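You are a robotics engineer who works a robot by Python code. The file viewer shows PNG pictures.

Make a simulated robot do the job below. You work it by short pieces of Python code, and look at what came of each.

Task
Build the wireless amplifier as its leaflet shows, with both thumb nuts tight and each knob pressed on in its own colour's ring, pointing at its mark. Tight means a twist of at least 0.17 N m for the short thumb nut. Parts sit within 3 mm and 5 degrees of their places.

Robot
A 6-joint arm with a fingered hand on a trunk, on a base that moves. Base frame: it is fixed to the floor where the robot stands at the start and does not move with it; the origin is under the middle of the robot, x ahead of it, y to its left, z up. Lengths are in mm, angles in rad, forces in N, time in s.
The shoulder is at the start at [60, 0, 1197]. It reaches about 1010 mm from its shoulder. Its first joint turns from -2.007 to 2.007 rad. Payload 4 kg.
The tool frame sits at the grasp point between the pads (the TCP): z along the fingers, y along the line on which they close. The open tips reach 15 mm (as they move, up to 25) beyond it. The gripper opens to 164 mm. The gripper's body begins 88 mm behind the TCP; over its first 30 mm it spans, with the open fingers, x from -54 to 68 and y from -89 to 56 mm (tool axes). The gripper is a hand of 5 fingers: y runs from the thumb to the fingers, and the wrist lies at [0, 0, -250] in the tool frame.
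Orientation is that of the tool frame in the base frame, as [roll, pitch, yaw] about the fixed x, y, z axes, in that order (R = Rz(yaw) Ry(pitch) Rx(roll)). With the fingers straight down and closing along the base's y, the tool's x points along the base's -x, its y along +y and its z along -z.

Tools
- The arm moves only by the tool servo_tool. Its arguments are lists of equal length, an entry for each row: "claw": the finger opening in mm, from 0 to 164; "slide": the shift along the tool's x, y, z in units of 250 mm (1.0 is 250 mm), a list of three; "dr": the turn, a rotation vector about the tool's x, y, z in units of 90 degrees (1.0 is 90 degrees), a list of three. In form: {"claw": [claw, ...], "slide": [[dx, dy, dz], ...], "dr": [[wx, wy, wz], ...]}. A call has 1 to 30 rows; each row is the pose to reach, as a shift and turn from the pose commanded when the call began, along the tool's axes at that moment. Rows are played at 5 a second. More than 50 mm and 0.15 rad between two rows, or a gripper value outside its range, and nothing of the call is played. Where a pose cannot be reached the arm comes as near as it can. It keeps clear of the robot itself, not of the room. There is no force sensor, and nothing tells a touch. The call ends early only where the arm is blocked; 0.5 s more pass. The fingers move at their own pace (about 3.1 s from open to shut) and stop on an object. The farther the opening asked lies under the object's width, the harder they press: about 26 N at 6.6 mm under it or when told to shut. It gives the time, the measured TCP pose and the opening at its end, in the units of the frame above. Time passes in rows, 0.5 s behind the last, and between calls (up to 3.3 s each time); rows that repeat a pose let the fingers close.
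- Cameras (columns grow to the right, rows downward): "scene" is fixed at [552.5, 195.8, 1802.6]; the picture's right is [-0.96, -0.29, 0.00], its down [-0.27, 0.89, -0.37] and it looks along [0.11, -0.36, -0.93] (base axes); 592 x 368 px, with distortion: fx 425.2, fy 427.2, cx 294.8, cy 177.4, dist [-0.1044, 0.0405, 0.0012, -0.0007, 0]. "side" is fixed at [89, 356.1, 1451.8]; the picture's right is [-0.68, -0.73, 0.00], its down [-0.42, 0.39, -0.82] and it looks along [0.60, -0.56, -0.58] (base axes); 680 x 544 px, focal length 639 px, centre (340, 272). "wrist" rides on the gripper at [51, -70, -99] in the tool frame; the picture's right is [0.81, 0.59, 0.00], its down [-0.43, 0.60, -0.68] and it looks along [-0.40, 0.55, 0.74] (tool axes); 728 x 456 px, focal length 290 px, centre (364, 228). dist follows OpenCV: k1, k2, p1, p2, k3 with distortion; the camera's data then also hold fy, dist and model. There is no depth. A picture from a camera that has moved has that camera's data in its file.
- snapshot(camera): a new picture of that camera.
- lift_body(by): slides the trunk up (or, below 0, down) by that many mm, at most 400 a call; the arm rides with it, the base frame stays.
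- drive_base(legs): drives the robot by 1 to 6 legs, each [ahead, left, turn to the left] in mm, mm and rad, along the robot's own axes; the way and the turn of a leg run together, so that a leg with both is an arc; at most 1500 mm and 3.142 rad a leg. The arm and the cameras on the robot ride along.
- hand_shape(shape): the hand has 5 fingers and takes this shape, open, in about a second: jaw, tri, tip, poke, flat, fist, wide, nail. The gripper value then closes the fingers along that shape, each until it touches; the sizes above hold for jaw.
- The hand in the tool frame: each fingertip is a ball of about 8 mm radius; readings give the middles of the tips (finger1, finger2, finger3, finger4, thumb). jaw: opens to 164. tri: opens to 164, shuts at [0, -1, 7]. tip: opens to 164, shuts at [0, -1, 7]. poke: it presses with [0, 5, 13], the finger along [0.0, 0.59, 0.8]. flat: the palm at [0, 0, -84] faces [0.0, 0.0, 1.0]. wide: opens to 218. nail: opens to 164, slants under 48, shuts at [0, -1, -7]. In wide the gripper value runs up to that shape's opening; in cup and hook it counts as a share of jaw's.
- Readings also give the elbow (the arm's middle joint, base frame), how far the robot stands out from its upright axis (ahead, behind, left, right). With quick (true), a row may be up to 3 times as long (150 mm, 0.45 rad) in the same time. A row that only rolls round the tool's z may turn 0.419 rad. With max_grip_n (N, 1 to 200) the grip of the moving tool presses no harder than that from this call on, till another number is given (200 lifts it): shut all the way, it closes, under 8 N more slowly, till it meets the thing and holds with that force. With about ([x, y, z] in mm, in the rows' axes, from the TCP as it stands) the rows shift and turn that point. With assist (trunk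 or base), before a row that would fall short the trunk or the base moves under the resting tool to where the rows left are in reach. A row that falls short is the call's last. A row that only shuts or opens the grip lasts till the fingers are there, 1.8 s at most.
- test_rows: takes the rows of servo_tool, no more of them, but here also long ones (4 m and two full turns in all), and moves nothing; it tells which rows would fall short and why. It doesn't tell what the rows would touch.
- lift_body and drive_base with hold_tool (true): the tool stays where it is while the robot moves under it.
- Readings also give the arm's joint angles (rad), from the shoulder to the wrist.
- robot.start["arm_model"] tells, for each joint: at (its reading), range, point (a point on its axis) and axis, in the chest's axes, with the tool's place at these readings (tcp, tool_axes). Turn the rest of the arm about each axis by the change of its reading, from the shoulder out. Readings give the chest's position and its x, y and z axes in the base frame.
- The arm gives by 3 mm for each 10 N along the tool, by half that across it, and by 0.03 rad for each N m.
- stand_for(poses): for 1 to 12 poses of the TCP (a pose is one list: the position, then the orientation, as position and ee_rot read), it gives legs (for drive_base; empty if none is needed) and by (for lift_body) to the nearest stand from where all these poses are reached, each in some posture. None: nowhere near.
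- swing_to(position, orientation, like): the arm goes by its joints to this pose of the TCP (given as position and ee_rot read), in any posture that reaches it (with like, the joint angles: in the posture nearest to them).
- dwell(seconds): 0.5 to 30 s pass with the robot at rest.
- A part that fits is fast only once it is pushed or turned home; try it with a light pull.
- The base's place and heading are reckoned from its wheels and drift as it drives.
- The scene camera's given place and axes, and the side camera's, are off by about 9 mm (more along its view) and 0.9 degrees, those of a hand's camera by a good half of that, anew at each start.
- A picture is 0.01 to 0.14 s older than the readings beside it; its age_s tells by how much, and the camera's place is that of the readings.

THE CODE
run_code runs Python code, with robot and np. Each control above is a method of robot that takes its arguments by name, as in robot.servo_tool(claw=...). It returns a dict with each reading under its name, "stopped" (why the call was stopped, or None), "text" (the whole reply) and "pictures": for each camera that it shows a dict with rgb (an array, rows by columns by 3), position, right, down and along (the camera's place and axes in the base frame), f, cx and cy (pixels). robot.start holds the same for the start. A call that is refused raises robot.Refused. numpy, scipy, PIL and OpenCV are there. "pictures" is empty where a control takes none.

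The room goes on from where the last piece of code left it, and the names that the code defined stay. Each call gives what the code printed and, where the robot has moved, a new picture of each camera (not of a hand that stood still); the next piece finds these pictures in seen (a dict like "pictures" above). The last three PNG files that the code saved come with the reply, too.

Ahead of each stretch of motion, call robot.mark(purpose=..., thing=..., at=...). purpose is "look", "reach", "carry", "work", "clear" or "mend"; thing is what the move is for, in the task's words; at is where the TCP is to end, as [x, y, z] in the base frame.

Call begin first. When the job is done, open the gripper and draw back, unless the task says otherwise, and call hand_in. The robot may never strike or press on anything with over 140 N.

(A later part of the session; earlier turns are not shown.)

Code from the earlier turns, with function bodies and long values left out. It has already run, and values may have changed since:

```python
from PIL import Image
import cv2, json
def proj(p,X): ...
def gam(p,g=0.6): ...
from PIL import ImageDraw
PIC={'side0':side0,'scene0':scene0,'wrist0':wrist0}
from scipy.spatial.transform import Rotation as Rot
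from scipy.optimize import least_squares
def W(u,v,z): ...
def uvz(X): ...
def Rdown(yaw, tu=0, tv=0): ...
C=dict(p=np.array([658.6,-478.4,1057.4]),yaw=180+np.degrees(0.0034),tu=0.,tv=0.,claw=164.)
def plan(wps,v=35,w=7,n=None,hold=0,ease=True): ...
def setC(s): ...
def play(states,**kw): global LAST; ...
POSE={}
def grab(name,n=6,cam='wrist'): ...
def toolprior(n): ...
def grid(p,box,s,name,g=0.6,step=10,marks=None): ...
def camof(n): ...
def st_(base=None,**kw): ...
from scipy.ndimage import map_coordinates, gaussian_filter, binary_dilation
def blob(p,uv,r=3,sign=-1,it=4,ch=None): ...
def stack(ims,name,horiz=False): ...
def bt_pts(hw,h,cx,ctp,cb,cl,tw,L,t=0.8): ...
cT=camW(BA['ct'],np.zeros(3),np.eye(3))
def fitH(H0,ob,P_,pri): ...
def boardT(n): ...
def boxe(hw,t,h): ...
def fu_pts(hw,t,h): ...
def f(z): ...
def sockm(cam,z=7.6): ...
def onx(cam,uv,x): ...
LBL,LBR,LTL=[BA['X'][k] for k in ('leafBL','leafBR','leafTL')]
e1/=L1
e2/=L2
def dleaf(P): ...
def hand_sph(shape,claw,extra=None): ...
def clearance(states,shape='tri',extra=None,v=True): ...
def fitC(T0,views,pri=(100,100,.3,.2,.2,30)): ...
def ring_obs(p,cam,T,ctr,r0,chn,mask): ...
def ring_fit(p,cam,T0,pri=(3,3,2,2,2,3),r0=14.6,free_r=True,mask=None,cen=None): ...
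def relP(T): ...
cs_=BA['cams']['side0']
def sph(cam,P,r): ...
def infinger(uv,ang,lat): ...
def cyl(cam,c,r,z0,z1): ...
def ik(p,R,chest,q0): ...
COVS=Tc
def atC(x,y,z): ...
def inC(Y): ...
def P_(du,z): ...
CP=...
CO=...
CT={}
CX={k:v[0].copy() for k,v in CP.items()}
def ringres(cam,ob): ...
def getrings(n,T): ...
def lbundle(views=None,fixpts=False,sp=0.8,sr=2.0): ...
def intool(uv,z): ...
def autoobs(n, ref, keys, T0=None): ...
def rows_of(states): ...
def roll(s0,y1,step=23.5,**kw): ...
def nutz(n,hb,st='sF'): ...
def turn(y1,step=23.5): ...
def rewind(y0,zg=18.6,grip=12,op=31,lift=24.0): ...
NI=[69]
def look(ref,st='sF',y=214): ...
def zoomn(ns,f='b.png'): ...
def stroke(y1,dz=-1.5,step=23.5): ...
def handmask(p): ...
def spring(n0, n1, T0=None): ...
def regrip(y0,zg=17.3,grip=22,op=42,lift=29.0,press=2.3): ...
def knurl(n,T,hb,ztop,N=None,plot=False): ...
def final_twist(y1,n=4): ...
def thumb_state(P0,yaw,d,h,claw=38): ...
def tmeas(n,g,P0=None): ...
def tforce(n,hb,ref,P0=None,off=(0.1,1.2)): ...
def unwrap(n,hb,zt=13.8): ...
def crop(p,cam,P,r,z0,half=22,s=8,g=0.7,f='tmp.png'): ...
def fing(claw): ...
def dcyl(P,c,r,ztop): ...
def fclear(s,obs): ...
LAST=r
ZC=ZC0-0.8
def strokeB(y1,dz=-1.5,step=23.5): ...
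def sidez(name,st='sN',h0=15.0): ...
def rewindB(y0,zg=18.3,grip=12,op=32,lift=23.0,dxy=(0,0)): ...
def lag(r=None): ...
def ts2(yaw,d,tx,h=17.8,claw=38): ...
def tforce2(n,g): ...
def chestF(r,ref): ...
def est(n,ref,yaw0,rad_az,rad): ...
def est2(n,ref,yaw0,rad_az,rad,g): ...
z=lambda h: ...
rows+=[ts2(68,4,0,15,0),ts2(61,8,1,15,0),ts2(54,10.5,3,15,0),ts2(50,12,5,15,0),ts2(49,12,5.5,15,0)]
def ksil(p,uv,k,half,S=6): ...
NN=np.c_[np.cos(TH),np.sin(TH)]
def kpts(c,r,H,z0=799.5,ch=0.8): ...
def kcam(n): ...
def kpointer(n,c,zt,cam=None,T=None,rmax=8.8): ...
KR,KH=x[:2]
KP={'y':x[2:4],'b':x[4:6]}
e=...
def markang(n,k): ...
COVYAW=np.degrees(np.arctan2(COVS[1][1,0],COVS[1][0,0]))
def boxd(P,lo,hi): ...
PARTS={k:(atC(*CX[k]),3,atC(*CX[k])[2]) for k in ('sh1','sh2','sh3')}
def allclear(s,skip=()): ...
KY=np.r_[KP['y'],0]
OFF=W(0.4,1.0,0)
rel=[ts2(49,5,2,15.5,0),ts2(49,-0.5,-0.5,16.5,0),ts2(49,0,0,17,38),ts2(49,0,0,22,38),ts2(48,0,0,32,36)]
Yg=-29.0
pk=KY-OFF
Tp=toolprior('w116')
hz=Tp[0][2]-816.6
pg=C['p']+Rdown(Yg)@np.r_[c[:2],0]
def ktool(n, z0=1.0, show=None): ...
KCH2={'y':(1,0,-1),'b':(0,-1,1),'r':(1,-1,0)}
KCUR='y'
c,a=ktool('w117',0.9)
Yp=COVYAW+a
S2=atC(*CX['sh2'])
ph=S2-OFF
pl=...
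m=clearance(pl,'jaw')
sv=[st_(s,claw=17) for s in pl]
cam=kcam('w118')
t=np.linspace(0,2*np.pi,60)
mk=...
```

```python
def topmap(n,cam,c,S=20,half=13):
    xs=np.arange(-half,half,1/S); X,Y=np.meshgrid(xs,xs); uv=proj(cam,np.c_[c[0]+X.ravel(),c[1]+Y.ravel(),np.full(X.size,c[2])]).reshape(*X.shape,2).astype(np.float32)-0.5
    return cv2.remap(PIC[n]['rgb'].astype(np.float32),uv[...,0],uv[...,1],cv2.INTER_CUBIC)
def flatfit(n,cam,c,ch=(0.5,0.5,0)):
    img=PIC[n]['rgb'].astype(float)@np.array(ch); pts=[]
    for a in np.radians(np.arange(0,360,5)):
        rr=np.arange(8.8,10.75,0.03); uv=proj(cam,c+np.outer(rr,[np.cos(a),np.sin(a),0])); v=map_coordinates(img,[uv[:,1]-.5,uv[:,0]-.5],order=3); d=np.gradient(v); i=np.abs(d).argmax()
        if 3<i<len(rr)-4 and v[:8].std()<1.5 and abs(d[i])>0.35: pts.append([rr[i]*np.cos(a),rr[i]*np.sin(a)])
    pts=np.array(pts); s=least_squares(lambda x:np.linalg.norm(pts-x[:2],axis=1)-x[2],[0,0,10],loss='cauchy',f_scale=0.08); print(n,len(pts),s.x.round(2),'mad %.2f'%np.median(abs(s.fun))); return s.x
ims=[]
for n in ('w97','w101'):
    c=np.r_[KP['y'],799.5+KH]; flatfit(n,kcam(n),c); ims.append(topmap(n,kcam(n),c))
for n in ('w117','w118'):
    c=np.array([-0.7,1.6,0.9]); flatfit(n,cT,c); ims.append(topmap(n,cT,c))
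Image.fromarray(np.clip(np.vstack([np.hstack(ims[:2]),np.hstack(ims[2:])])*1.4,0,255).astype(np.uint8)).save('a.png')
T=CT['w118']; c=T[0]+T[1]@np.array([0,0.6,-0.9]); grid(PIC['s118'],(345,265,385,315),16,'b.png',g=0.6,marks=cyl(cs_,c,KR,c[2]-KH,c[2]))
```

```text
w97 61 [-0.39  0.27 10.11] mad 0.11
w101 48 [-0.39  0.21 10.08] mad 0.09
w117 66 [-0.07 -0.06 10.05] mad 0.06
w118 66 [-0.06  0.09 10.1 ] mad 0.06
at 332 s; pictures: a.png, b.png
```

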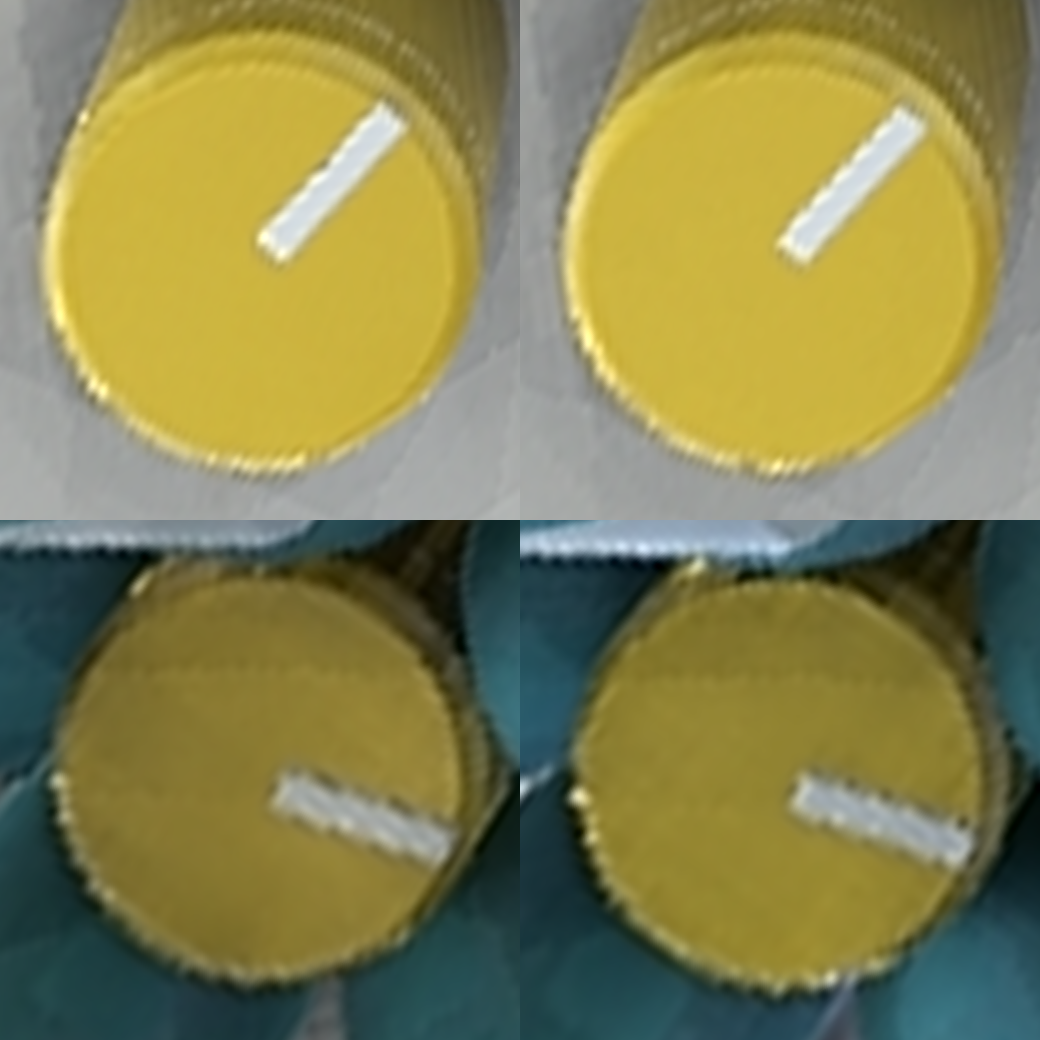

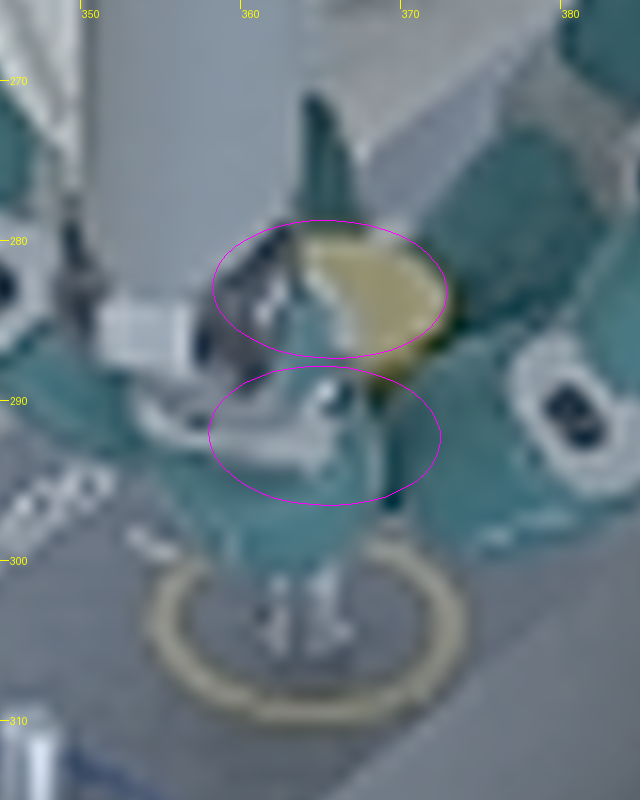

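```python
CO['w118']={'sh1':blob(PIC['w118'],(341.3,101.3),4,1),'sh3':(392.0,246.0)}; print(CO['w118']); lbundle(['w118'],True)
def kerr(n,c,a,sh):
    T=CT[n]; P=inC(T[0]+T[1]@(np.array(c)+[0,0,KH*0.6])); top=inC(T[0]+T[1]@np.array(c)); d=T[1]@[np.cos(np.radians(a)),np.sin(np.radians(a)),0]; az=np.degrees(np.arctan2(d[1],d[0]))-COVYAW
    print(n,'knob - shaft',(P-CX[sh])[:2].round(2),'top h %.2f'%top[2],'pointer off %.2f'%az); return (P-CX[sh])[:2],az
e,az=kerr('w118',(-0.65,1.5,0.6),18.6,'sh2')
p1=C['p']-COVS[1]@np.r_[e,0]; z=lambda h:np.r_[p1[:2],ZC+h]; y1=C['yaw']-az
rows=[st_(p=z(h),yaw=y1) for h in (38,35.5,32,29)]
robot.mark(purpose='carry',thing='yellow knob',at=rows[-1][:3].tolist())
play(rows); grab('w119',n=8); NI[0]=120
autoobs('w119','w118',['sh1','sh3']); lbundle(['w119'],True); lbundle(['w119'],True); c,a=ktool('w119',0.6,'b.png'); kerr('w119',c,a,'sh2')
```

```text
{'sh1': (nan, nan), 'sh3': (392.0, 246.0)}
Traceback (most recent call last):
  File "code225", line 1, in <module>
    CO['w118']={'sh1':blob(PIC['w118'],(341.3,101.3),4,1),'sh3':(392.0,246.0)}; print(CO['w118']); lbundle(['w118'],True)
                                                                                                   ~~~~~~~^^^^^^^^^^^^^^^
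  File "code145", line 35, in lbundle
    s=least_squares(f,x,loss='soft_l1',f_scale=1.5,max_nfev=12); x=s.x
ValueError: Residuals are not finite in the initial point.
at 332 s; pictures: none, as the robot has not moved
```

```python
CO['w118']={'sh1':(341.4,101.3),'sh3':(392.0,246.0)}; lbundle(['w118'],True)
def kerr(n,c,a,sh):
    T=CT[n]; P=inC(T[0]+T[1]@(np.array(c)+[0,0,KH*0.6])); top=inC(T[0]+T[1]@np.array(c)); d=T[1]@[np.cos(np.radians(a)),np.sin(np.radians(a)),0]; az=np.degrees(np.arctan2(d[1],d[0]))-COVYAW
    print(n,'knob - shaft',(P-CX[sh])[:2].round(2),'top h %.2f'%top[2],'pointer off %.2f'%az); return (P-CX[sh])[:2],az
e,az=kerr('w118',(-0.65,1.5,0.6),18.6,'sh2')
assert np.linalg.norm(e)<2.5 and abs(az)<2
p1=C['p']-COVS[1]@np.r_[e,0]; z=lambda h:np.r_[p1[:2],ZC+h]; y1=C['yaw']-az
rows=[st_(p=z(h),yaw=y1) for h in (38,35.5,32,29)]
robot.mark(purpose='carry',thing='yellow knob',at=rows[-1][:3].tolist())
play(rows); grab('w119',n=8); NI[0]=120
autoobs('w119','w118',['sh1','sh3']); lbundle(['w119'],True); lbundle(['w119'],True); c,a=ktool('w119',0.6,'b.png'); kerr('w119',c,a,'sh2')
```

```text
out [('w118', 'sh1', [1.1, -0.1])]
w118 true-cmd [-0.81  1.85  0.32] [ 3.6 -4.4  2.6] tcp in cover [-13.65   0.87  39.21] +- [0.12 0.12 0.27] {'cov_b': 45, 'cov_y': 10}
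w118 knob - shaft [-1.27 -0.74] top h 38.61 pointer off 0.59
t332.9 stop=None cmd uvz [ 588.07 -282.26  873.18] yaw 27.2 read-cmd [-1.77  1.33  1.52] [ 3.7 -1.5  4.8] fk-cmd [-3.01  1.44  1.33] [ 2.  -1.   4.7] w 17.1
   q [0.01, 0.838, 0.0, 2.377, -0.04, -0.075, 1.124] chest [261.8, -195.2, 1323.4] tips [[15.0, -4.3, 6.1], [10.6, 13.5, 5.8], [-9.3, 12.8, 5.7], [-14.7, -3.5, 6.0], [-0.8, -15.7, 6.6]]
w119 ['sh1', 'sh3']
out [('w119', 'sh1', [0.1, 0.9])]
w119 true-cmd [-0.83  1.98  0.6 ] [ 2.5 -1.9  0.7] tcp in cover [-12.38   1.74  29.49] +- [0.15 0.12 0.3 ] {'cov_b': 45}
out [('w119', 'sh1', [0.1, 0.9])]
w119 true-cmd [-0.83  1.98  0.59] [ 2.5 -1.9  0.8] tcp in cover [-12.39   1.74  29.49] +- [0.15 0.12 0.3 ] {'cov_b': 45}
w119 centre [-0.77  1.79  0.6 ] n 41 rms 0.12 pointer tool angle 17.9 / 16.0 at r 4.95 [1.8 7.4]
w119 knob - shaft [-0.08 -0.18] top h 28.88 pointer off 0.63
at 333 s; pictures: scene, wrist, side, b.png
```

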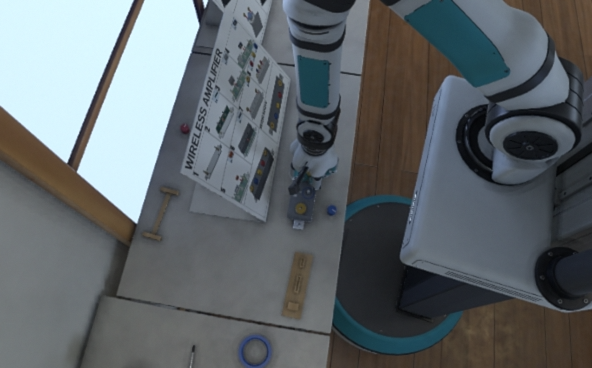

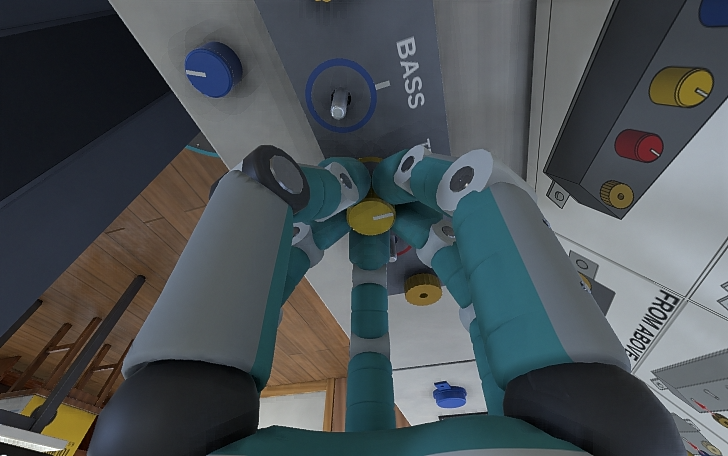

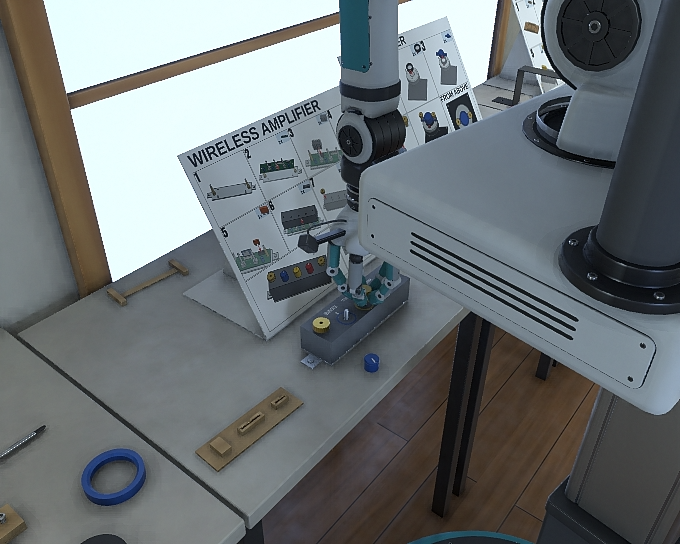

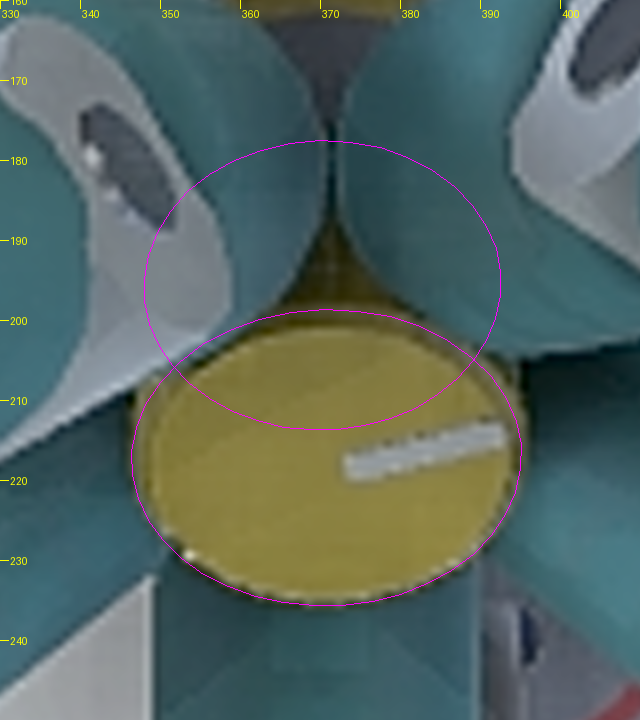

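```python
y1=C['yaw']-0.4
rows=[st_(p=z(h),yaw=y1) for h in (26.5,23,20,17.5,16)]
robot.mark(purpose='work',thing='yellow knob',at=rows[-1][:3].tolist())
play(rows,max_grip_n=26); grab('w120',n=8); NI[0]=121
def kz(n,sh,z0=0.6):
    c,a=ktool(n,z0,'b.png'); T=CT[n]; o=inC(T[0]+T[1]@cT['position']); d=inC(T[0]+T[1]@c)-o; t=((CX[sh][:2]-o[:2])@d[:2])/(d[:2]@d[:2]); P=o+d*t
    print('top h on axis %.2f'%P[2],'side miss',(P-CX[sh])[:2].round(2)); kerr(n,c,a,sh); return P[2]
autoobs('w120','w119',['sh1','sh3']); lbundle(['w120'],True); lbundle(['w120'],True); kz('w119','sh2'); kz('w120','sh2')
```

```text
t334.3 stop=None cmd uvz [ 588.07 -282.26  860.18] yaw 26.8 read-cmd [-0.18  1.81  3.92] [ 1.3 -6.1  4.7] fk-cmd [-2.77  1.94  5.31] [ 2.1 -6.8  2.5] w 18.0
   q [0.009, 0.873, 0.0, 2.36, -0.03, -0.098, 1.124] chest [260.6, -195.0, 1324.4] tips [[14.2, -3.6, 5.2], [8.9, 12.1, 5.8], [-9.6, 11.7, 6.9], [-14.2, -5.7, 6.2], [-0.1, -14.6, 5.2]]
w120 ['sh1', 'sh3']
out [('w120', 'sh1', [0.1, 0.9])]
w120 true-cmd [-0.57  2.04  3.38] [ 2.9 -7.1  2.6] tcp in cover [-12.12   1.8   19.27] +- [0.09 0.1  0.2 ] {'cov_b': 45, 'cov_r': 9}
out [('w120', 'sh1', [0.1, 0.9])]
w120 true-cmd [-0.58  2.04  3.36] [ 2.9 -7.1  2.4] tcp in cover [-12.13   1.79  19.26] +- [0.09 0.1  0.2 ] {'cov_b': 45, 'cov_r': 9}
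w119 centre [-0.77  1.79  0.6 ] n 41 rms 0.12 pointer tool angle 17.9 / 16.0 at r 4.95 [1.8 7.4]
top h on axis 29.14 side miss [-0.05  0.01]
w119 knob - shaft [-0.08 -0.18] top h 28.88 pointer off 0.63
w120 centre [-1.69  2.87  0.6 ] n 41 rms 0.17 pointer tool angle 18.5 / 15.3 at r 4.96 [1.9 7.4]
top h on axis 20.39 side miss [ 0.01 -0.  ]
w120 knob - shaft [-0.32 -1.45] top h 18.65 pointer off -0.27
at 334 s; pictures: scene, wrist, side, b.png
```

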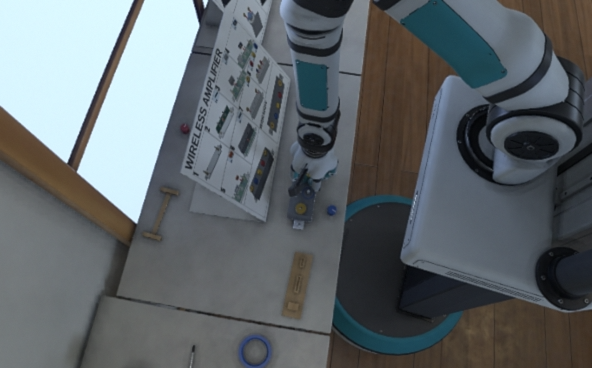

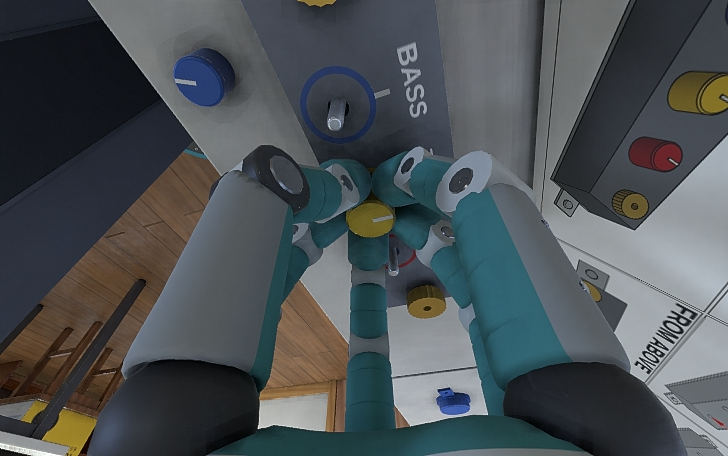

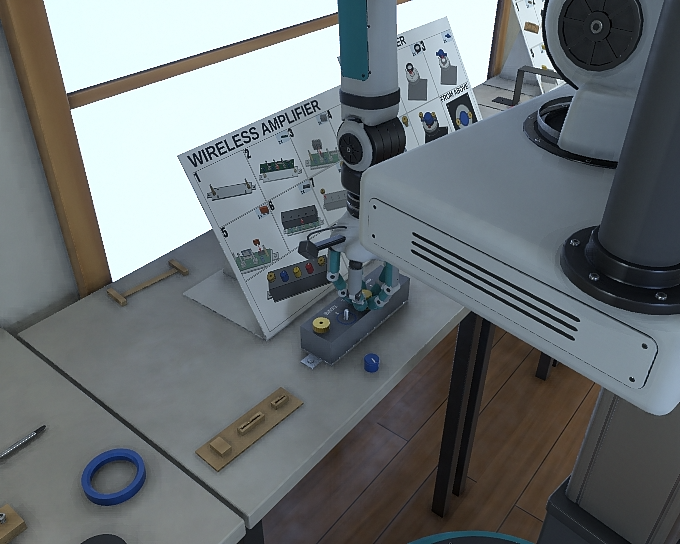

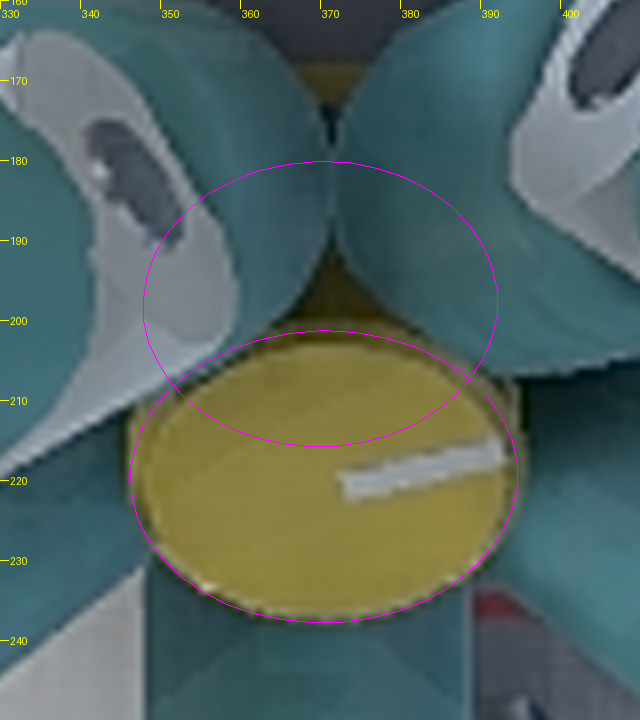

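```python
rows=[st_(p=z(h)) for h in (13.5,11,10.5)]
robot.mark(purpose='work',thing='yellow knob',at=rows[-1][:3].tolist())
play(rows); grab('w121',n=8); NI[0]=122
autoobs('w121','w120',['sh1','sh3']); lbundle(['w121'],True); lbundle(['w121'],True); kz('w121','sh2',-1.5)
print((Rot.from_matrix(np.array(LAST['chest axes']).T).as_rotvec())*1000)
```

```text
t335.1 stop=None cmd uvz [ 588.07 -282.26  854.68] yaw 26.8 read-cmd [-1.74  1.53  8.92] [ 2.2 -7.9  4.7] fk-cmd [-2.42  1.75 10.07] [ 1.6 -9.2  2.7] w 18.1
   q [0.01, 0.876, 0.0, 2.358, -0.026, -0.101, 1.119] chest [260.1, -194.7, 1324.4] tips [[14.6, -2.3, 5.1], [9.3, 11.7, 5.0], [-9.4, 12.0, 4.6], [-14.4, -6.0, 5.4], [-0.1, -14.6, 5.2]]
w121 ['sh1', 'sh3']
out [('w121', 'sh1', [0.2, 0.9])]
w121 true-cmd [-0.67  1.98  8.14] [ 2.9 -8.8  3.3] tcp in cover [-12.22   1.74  18.54] +- [0.08 0.1  0.2 ] {'cov_b': 45, 'cov_r': 10}
out [('w121', 'sh1', [0.2, 0.9])]
w121 true-cmd [-0.68  1.97  8.13] [ 2.9 -8.8  3.2] tcp in cover [-12.23   1.73  18.53] +- [0.08 0.1  0.2 ] {'cov_b': 45, 'cov_r': 10}
w121 centre [-0.77  1.71 -1.5 ] n 40 rms 0.19 pointer tool angle 18.9 / 17.2 at r 4.95 [1.9 7.5]
top h on axis 20.19 side miss [ 0.03 -0.01]
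w121 knob - shaft [ 0.09 -0.13] top h 20.03 pointer off -0.67
[-0.8  0.1  3.4]
at 335 s; pictures: scene, wrist, side, b.png
```

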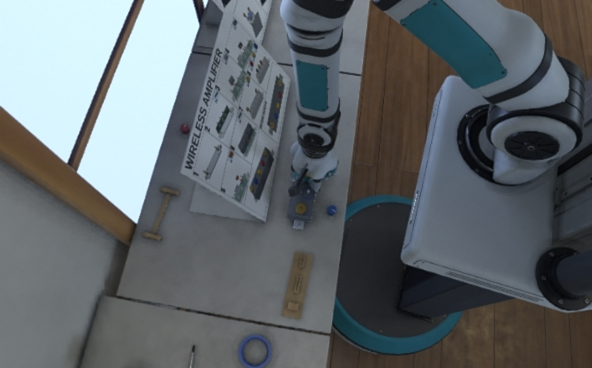

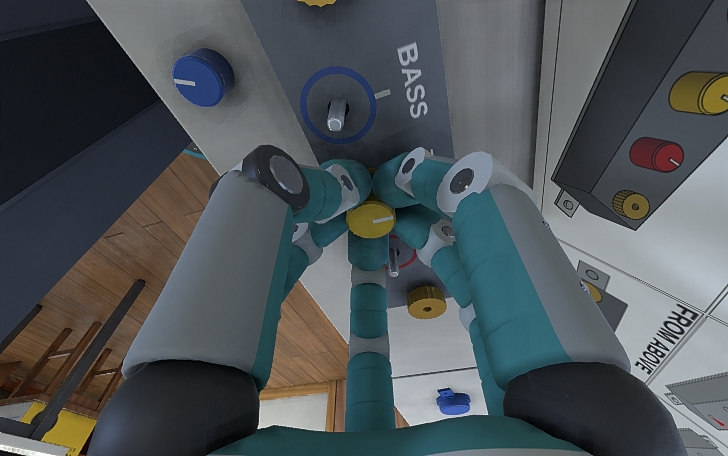

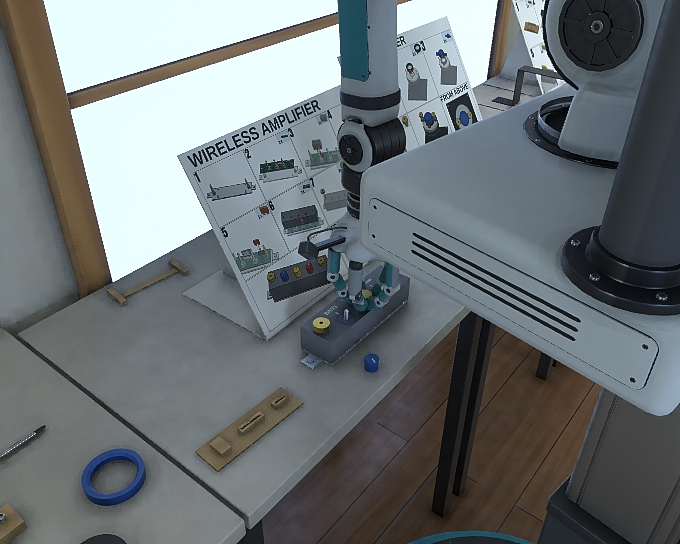

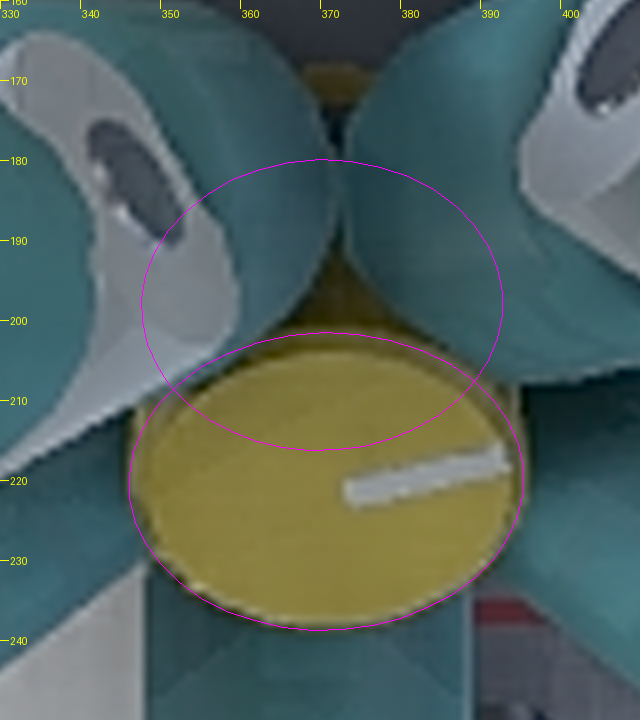

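```python
rows=[st_(p=z(h)) for h in (15,19.5,21.5)]
robot.mark(purpose='work',thing='yellow knob',at=rows[-1][:3].tolist())
play(rows); grab('w122',n=8); NI[0]=123
autoobs('w122','w121',['sh1','sh3']); lbundle(['w122'],True); lbundle(['w122'],True); kz('w122','sh2',0)
print((Rot.from_matrix(np.array(LAST['chest axes']).T).as_rotvec())*1000)
grid(PIC['w122'],(560,40,728,240),5,'a.png',g=0.7)
```

```text
t336.2 stop=None cmd uvz [ 588.07 -282.26  865.68] yaw 26.8 read-cmd [ 0.84  0.46 -0.28] [ 3.2 -5.1  4.7] fk-cmd [-0.96  0.62 -0.  ] [ 2.3 -8.   2.6] w 17.6
   q [0.012, 0.866, 0.0, 2.363, -0.035, -0.096, 1.126] chest [262.2, -195.2, 1322.8] tips [[14.2, -3.0, 6.4], [10.8, 11.8, 6.0], [-9.6, 11.8, 6.0], [-13.9, -6.1, 6.4], [-0.1, -14.6, 5.2]]
w122 []
out []
w122 true-cmd [-0.19  1.45 -0.76] [ 2.7 -6.1  3.7] tcp in cover [-11.75   1.2   20.64] +- [0.12 0.13 0.36] {'cov_b': 45}
out []
w122 true-cmd [-0.19  1.44 -0.77] [ 2.7 -6.1  3.7] tcp in cover [-11.75   1.2   20.63] +- [0.12 0.14 0.35] {'cov_b': 45}
w122 centre [-0.81  1.86  0.  ] n 40 rms 0.18 pointer tool angle 19.0 / 16.6 at r 4.92 [1.9 7.4]
top h on axis 21.40 side miss [ 0.68 -0.19]
w122 knob - shaft [ 0.57 -0.82] top h 20.62 pointer off -0.71
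[-0.8  1.3  3.4]
at 336 s; pictures: scene, wrist, side, b.png, a.png
```

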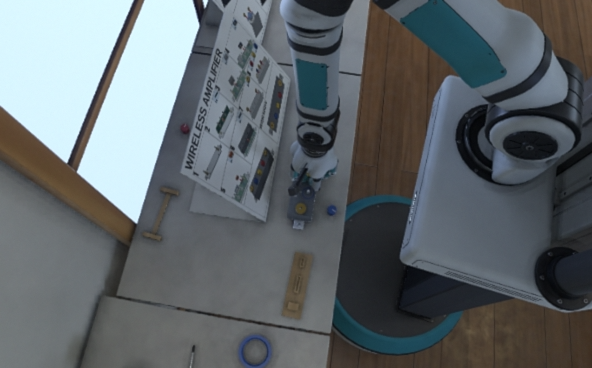

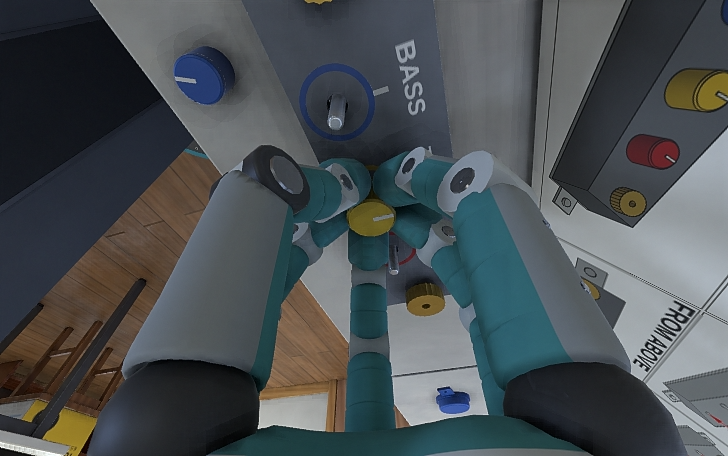

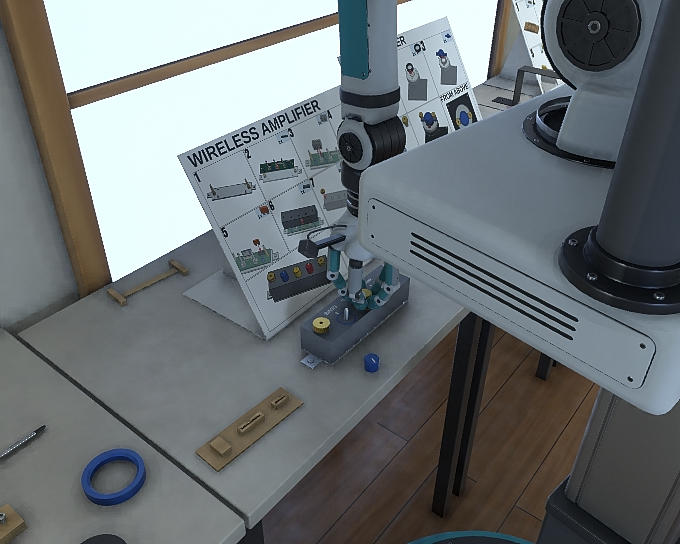

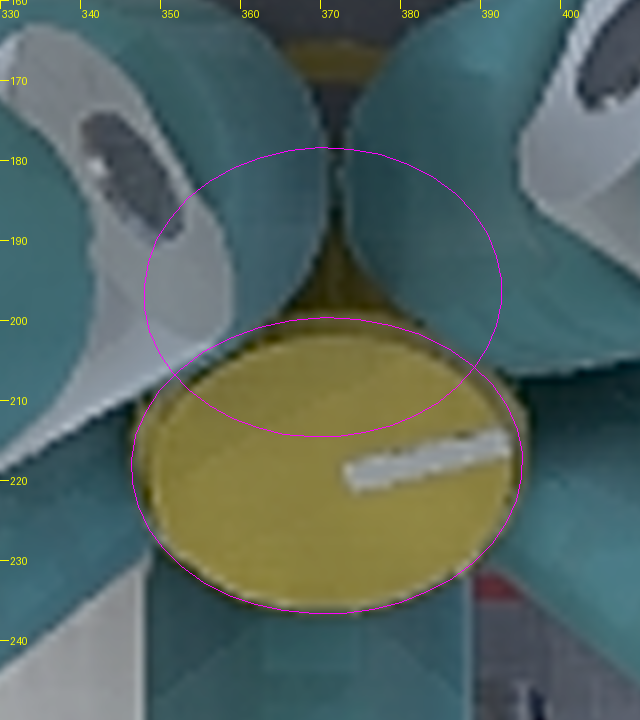

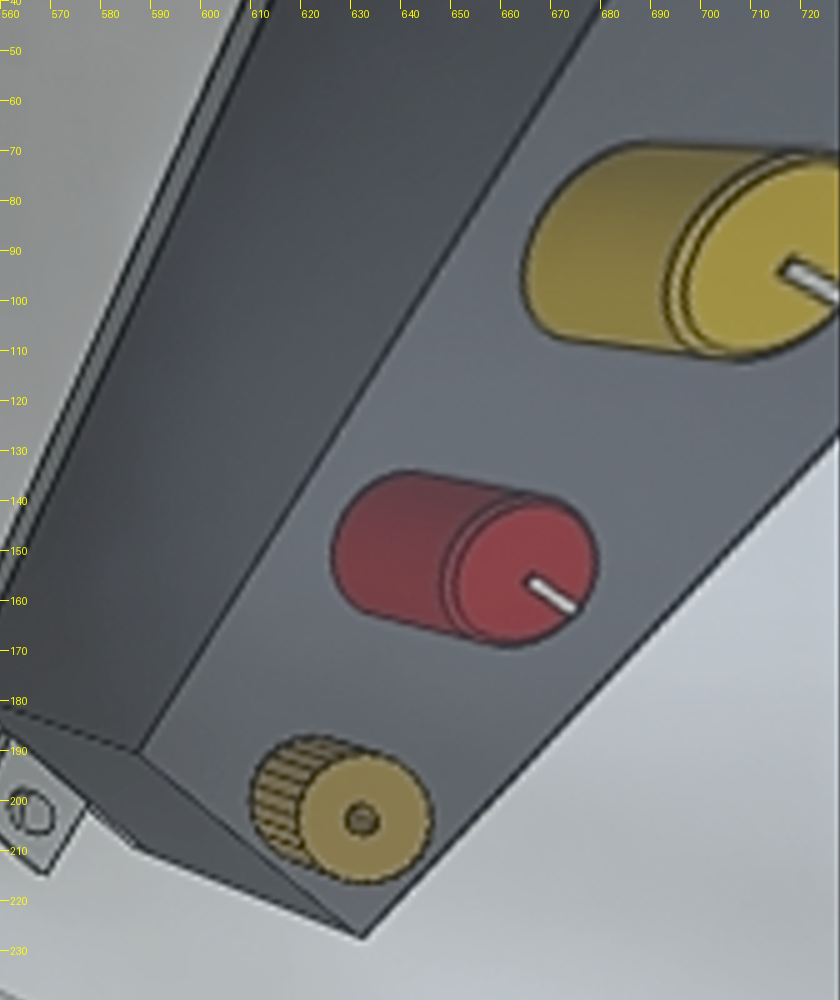

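```python
ims=[]
for n in ('w121','w122'):
    for b in ((315,95,360,140),(375,250,450,325)):
        grid(PIC[n],b,360/(b[2]-b[0]),'b.png',g=0.7); ims.append(Image.open('b.png').copy())
stack(ims,'b.png',True)
def leafmap(n,a0,a1,b0,b1,S=6):
    A,B=np.meshgrid(np.arange(a0,a1,1/S),np.arange(b1,b0,-1/S)); P=LBL+A.reshape(-1,1)*e1+B.reshape(-1,1)*e2
    uv=proj(kcam(n),P).reshape(*A.shape,2).astype(np.float32)-0.5; return cv2.remap(gam(PIC[n],0.6),uv[...,0],uv[...,1],cv2.INTER_CUBIC)
best=[]
for n in POSE:
    if n[0]!='w' or n not in PIC: continue
    try: cam=kcam(n)
    except Exception: continue
    P=LBL+np.array([[15,10],[200,10],[15,110],[200,110],[100,60]])@np.array([e1,e2]); d=(P-cam['position'])@cam['along']; uv=proj(cam,P)
    if d.min()>30 and (uv>0).all() and (uv[:,0]<728).all() and (uv[:,1]<456).all(): best.append((n,int(d.mean()),uv[4].round(0).tolist(),int(cv2.contourArea(uv[[0,1,3,2]].astype(np.float32))**.5)))
print(best)
Image.fromarray(np.vstack([leafmap(n,10,220,5,125,4) for n in ('w118','w112')])).save('a.png')
```

```text
[('wrist1', 481, [438.0, 279.0], 67), ('w2', 279, [397.0, 246.0], 136), ('w3', 241, [54.0, 226.0], 85), ('wrist0', 478, [243.0, 277.0], 86), ('w11', 222, [492.0, 258.0], 190), ('w18', 214, [336.0, 304.0], 187), ('w19', 191, [329.0, 343.0], 215), ('w20', 185, [332.0, 357.0], 223), ('w22', 185, [332.0, 356.0], 222), ('w23', 323, [278.0, 374.0], 105), ('w51', 218, [477.0, 256.0], 191), ('w56', 209, [485.0, 266.0], 201), ('w66', 206, [220.0, 331.0], 188), ('w66b', 205, [218.0, 330.0], 190), ('w67', 207, [220.0, 330.0], 188), ('w69', 207, [222.0, 330.0], 187), ('w71', 206, [220.0, 330.0], 188), ('w73', 206, [221.0, 331.0], 188)]
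at 336 s; pictures: b.png, a.png
```

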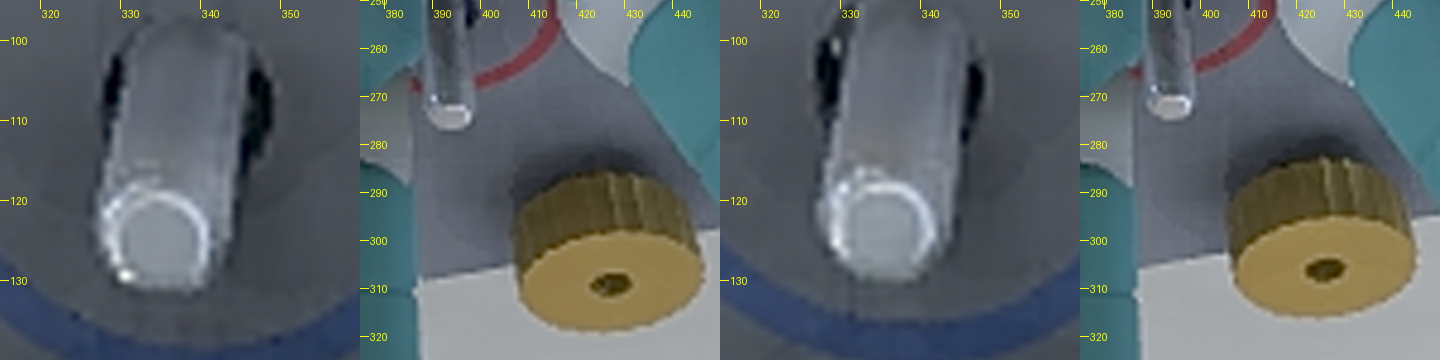

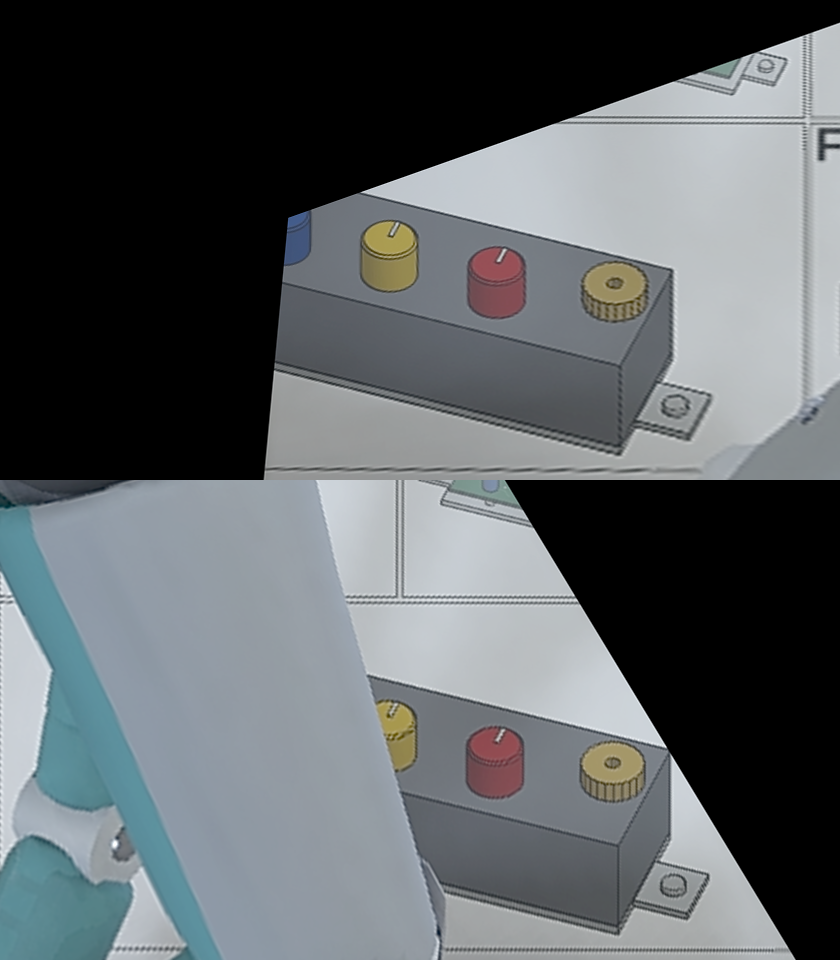

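```python
im=Image.fromarray(leafmap('w118',92,187,8,78,14)); d=ImageDraw.Draw(im)
for x in range(0,im.width,100): d.line([x,0,x,8],fill=(255,0,0)); d.text((x+2,8),str(x),fill=(255,0,0))
for y in range(0,im.height,100): d.line([0,y,8,y],fill=(255,0,0)); d.text((10,y),str(y),fill=(255,0,0))
im.save('a.png')
CX['nA']=np.r_[CX['sF'][:2],13.5]; CP['nA']=(CX['nA'].copy(),(0.3,0.3,0.4))
for n,o in (('w121',{'sh1':(335.0,125.0),'sh3':(393.8,274.2),'nA':blob(PIC['w121'],(427.2,309),4,-1)}),('w122',{'sh1':(335.0,123.8),'sh3':(393.8,272.2),'nA':blob(PIC['w122'],(426,306),4,-1)})):
    CO[n]=o; lbundle([n],True); lbundle([n],True); kz(n,'sh2',0)
```

```text
out [('w121', 'sh1', [-0.2, 0.9])]
w121 true-cmd [-0.7   1.97  8.09] [ 3.2 -9.2  3.7] tcp in cover [-12.25   1.73  18.49] +- [0.07 0.1  0.19] {'cov_b': 45, 'cov_r': 10}
out [('w121', 'sh1', [-0.2, 0.9])]
w121 true-cmd [-0.7   1.97  8.09] [ 3.2 -9.2  3.7] tcp in cover [-12.25   1.73  18.49] +- [0.07 0.1  0.19] {'cov_b': 45, 'cov_r': 10}
w121 centre [-1.6   2.96  0.  ] n 41 rms 0.22 pointer tool angle 18.9 / 15.2 at r 4.99 [1.9 7.4]
top h on axis 20.35 side miss [ 0.03 -0.01]
w121 knob - shaft [-0.31 -1.58] top h 18.48 pointer off -0.61
out [('w122', 'sh1', [-1.4, -0.9]), ('w122', 'sh3', [-1.3, -0.5])]
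w122 true-cmd [-0.34  1.37 -1.25] [ 2.5 -6.7  3.5] tcp in cover [-11.9    1.13  20.15] +- [0.1  0.11 0.24] {'cov_b': 45}
out [('w122', 'sh1', [-1.4, -0.9]), ('w122', 'sh3', [-1.3, -0.5])]
w122 true-cmd [-0.34  1.37 -1.25] [ 2.5 -6.7  3.5] tcp in cover [-11.9    1.13  20.15] +- [0.1  0.11 0.24] {'cov_b': 45}
w122 centre [-0.81  1.86  0.  ] n 40 rms 0.18 pointer tool angle 19.0 / 16.6 at r 4.92 [1.9 7.4]
top h on axis 21.04 side miss [ 0.56 -0.15]
w122 knob - shaft [ 0.42 -0.89] top h 20.14 pointer off -0.72
at 336 s; pictures: a.png, b.png
```

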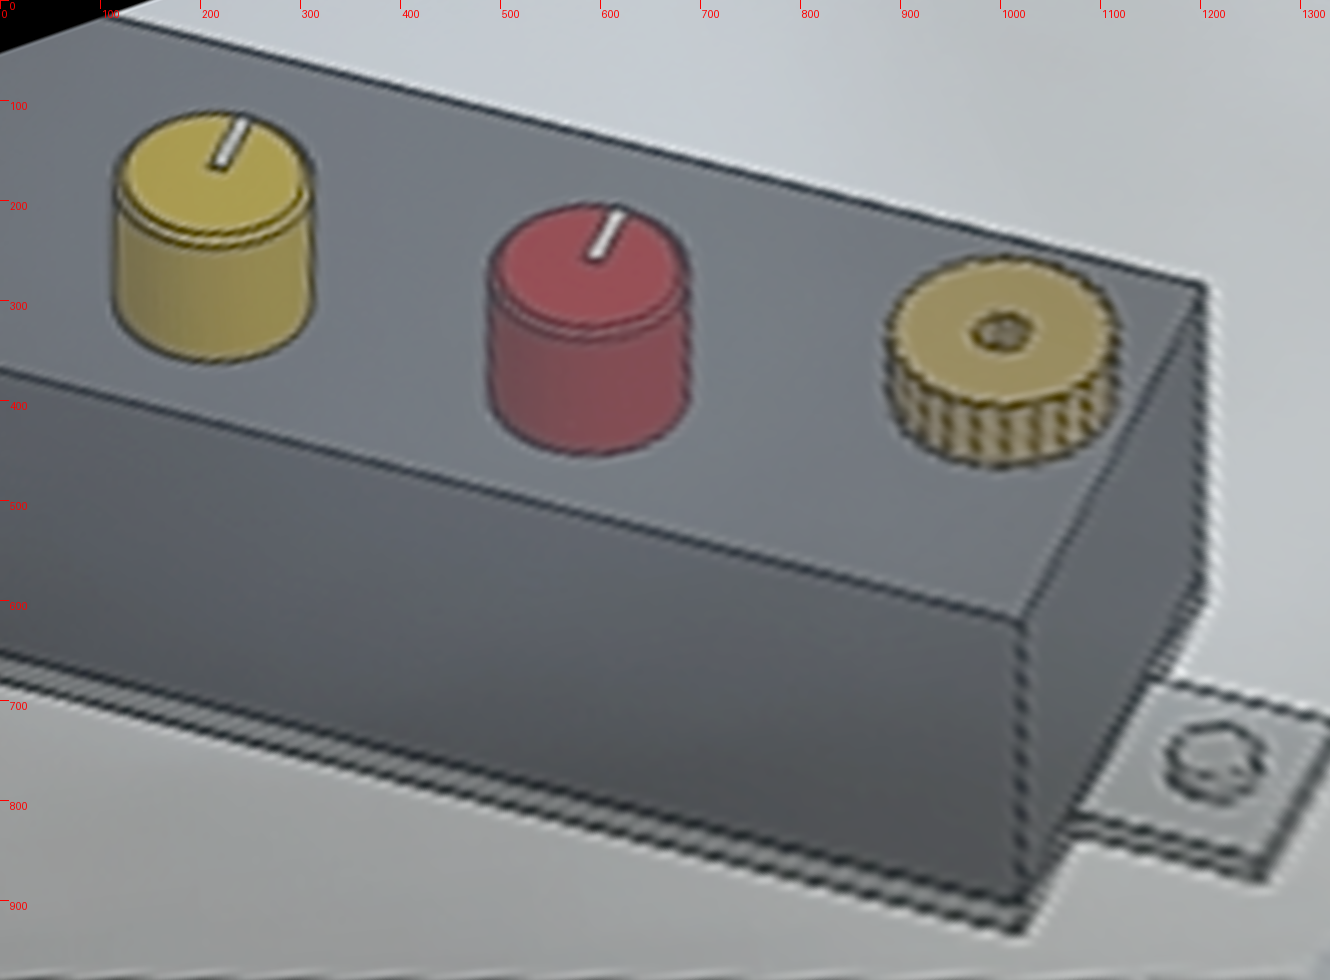

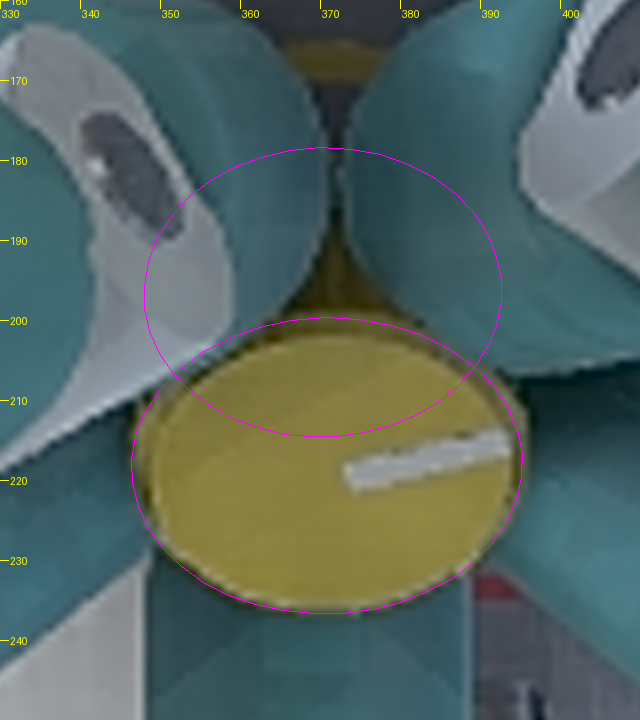

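```python
PARTS['sh2']=(atC(*CX['sh2']),11,COVS[0][2]+20.3)
KB=np.r_[KP['b'],0]
for claw in (26,28,30):
    for off in (0,2.5,4):
        print(claw,off,[allclear(np.r_[(KB-off*COVS[1][:,0])[:2],zz,26.8,0,0,claw]) for zz in (818,819.5,825,835,845,855,865)])
ch=np.array(LAST['chest position'])
for u,zz in ((520,818),(520,860),(520,870),(520,880),(535,885),(550,890),(586,890)):
    print(u,zz,ik(W(u,-218,zz),Rdown(27),ch,[-0.2,0.8,2.4,0,-0.1,1.3]))
print([allclear(st_(p=z(h),claw=30),skip=('sh2',)) for h in (18,20,25,30,40)])
grab('s122',n=8,cam='side'); P=ksil(PIC['s122'],proj(cs_,KB+[0,0,812]),'b',14); print(uvz(np.r_[least_squares(lambda c:(proj(cs_,kpts(c,KR,KH))@NN.T).max(0)-(P@NN.T).max(0),KP['b']).x,0]))
P=ksil(PIC['w121'],proj(kcam('w121'),KB+[0,0,812]),'b',44); s1=least_squares(lambda c:(proj(kcam('w121'),kpts(c,KR,KH))@NN.T).max(0)-(P@NN.T).max(0),KP['b']); print(uvz(np.r_[s1.x,0]),kpointer('w121',s1.x,816.8))
```

```text
26 0 [('cover', -1.9), ('cover', -1.6), ('cover', 0.4), ('cover', 4.2), ('cover', 7.9), ('cover', 14.0), ('cover', 20.7)]
26 2.5 [('cover', 0.4), ('cover', 0.8), ('cover', 2.8), ('cover', 6.6), ('cover', 10.1), ('cover', 15.9), ('cover', 22.5)]
26 4 [('cover', 1.6), ('cover', 2.3), ('cover', 4.3), ('cover', 7.9), ('cover', 11.5), ('cover', 17.0), ('cover', 23.7)]
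28 0 [('cover', -2.7), ('cover', -2.4), ('cover', -0.4), ('cover', 3.4), ('cover', 7.2), ('cover', 13.4), ('cover', 20.1)]
28 2.5 [('cover', -0.3), ('cover', -0.0), ('cover', 2.0), ('cover', 5.9), ('cover', 9.4), ('cover', 15.3), ('cover', 21.9)]
28 4 [('cover', 1.0), ('cover', 1.5), ('cover', 3.5), ('cover', 7.2), ('cover', 10.7), ('cover', 16.4), ('cover', 23.1)]
30 0 [('cover', -3.5), ('cover', -3.2), ('cover', -1.1), ('cover', 2.7), ('cover', 6.5), ('cover', 12.8), ('cover', 19.5)]
30 2.5 [('cover', -1.1), ('cover', -0.8), ('cover', 1.3), ('cover', 5.1), ('cover', 8.7), ('cover', 14.7), ('cover', 21.3)]
30 4 [('cover', 0.3), ('cover', 0.7), ('cover', 2.7), ('cover', 6.5), ('cover', 10.0), ('cover', 15.8), ('cover', 22.5)]
520 818 [-0.22  1.06  2.42 -0.   -0.34  1.33]
520 860 [-0.22  0.91  2.51 -0.   -0.27  1.33]
520 870 [-0.22  0.87  2.53 -0.   -0.26  1.33]
520 880 [-0.22  0.83  2.55 -0.   -0.24  1.33]
535 885 [-0.22  0.8   2.52 -0.   -0.19  1.33]
550 890 [-0.21  0.78  2.5  -0.01 -0.14  1.32]
586 890 [-0.2   0.78  2.41 -0.02 -0.05  1.32]
[('cover', 0.7), ('cover', 2.7), ('sh3', 6.5), ('sh3', 9.5), ('sh3', 16.0)]
[ 522.71 -216.38    0.  ]
[ 523.84 -217.35    0.  ] (np.float64(163.1706346110401), np.float64(164.38588727429052), np.float64(4.897987757046599), array([1.76, 7.92]))
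at 336 s; pictures: none, as the robot has not moved
```

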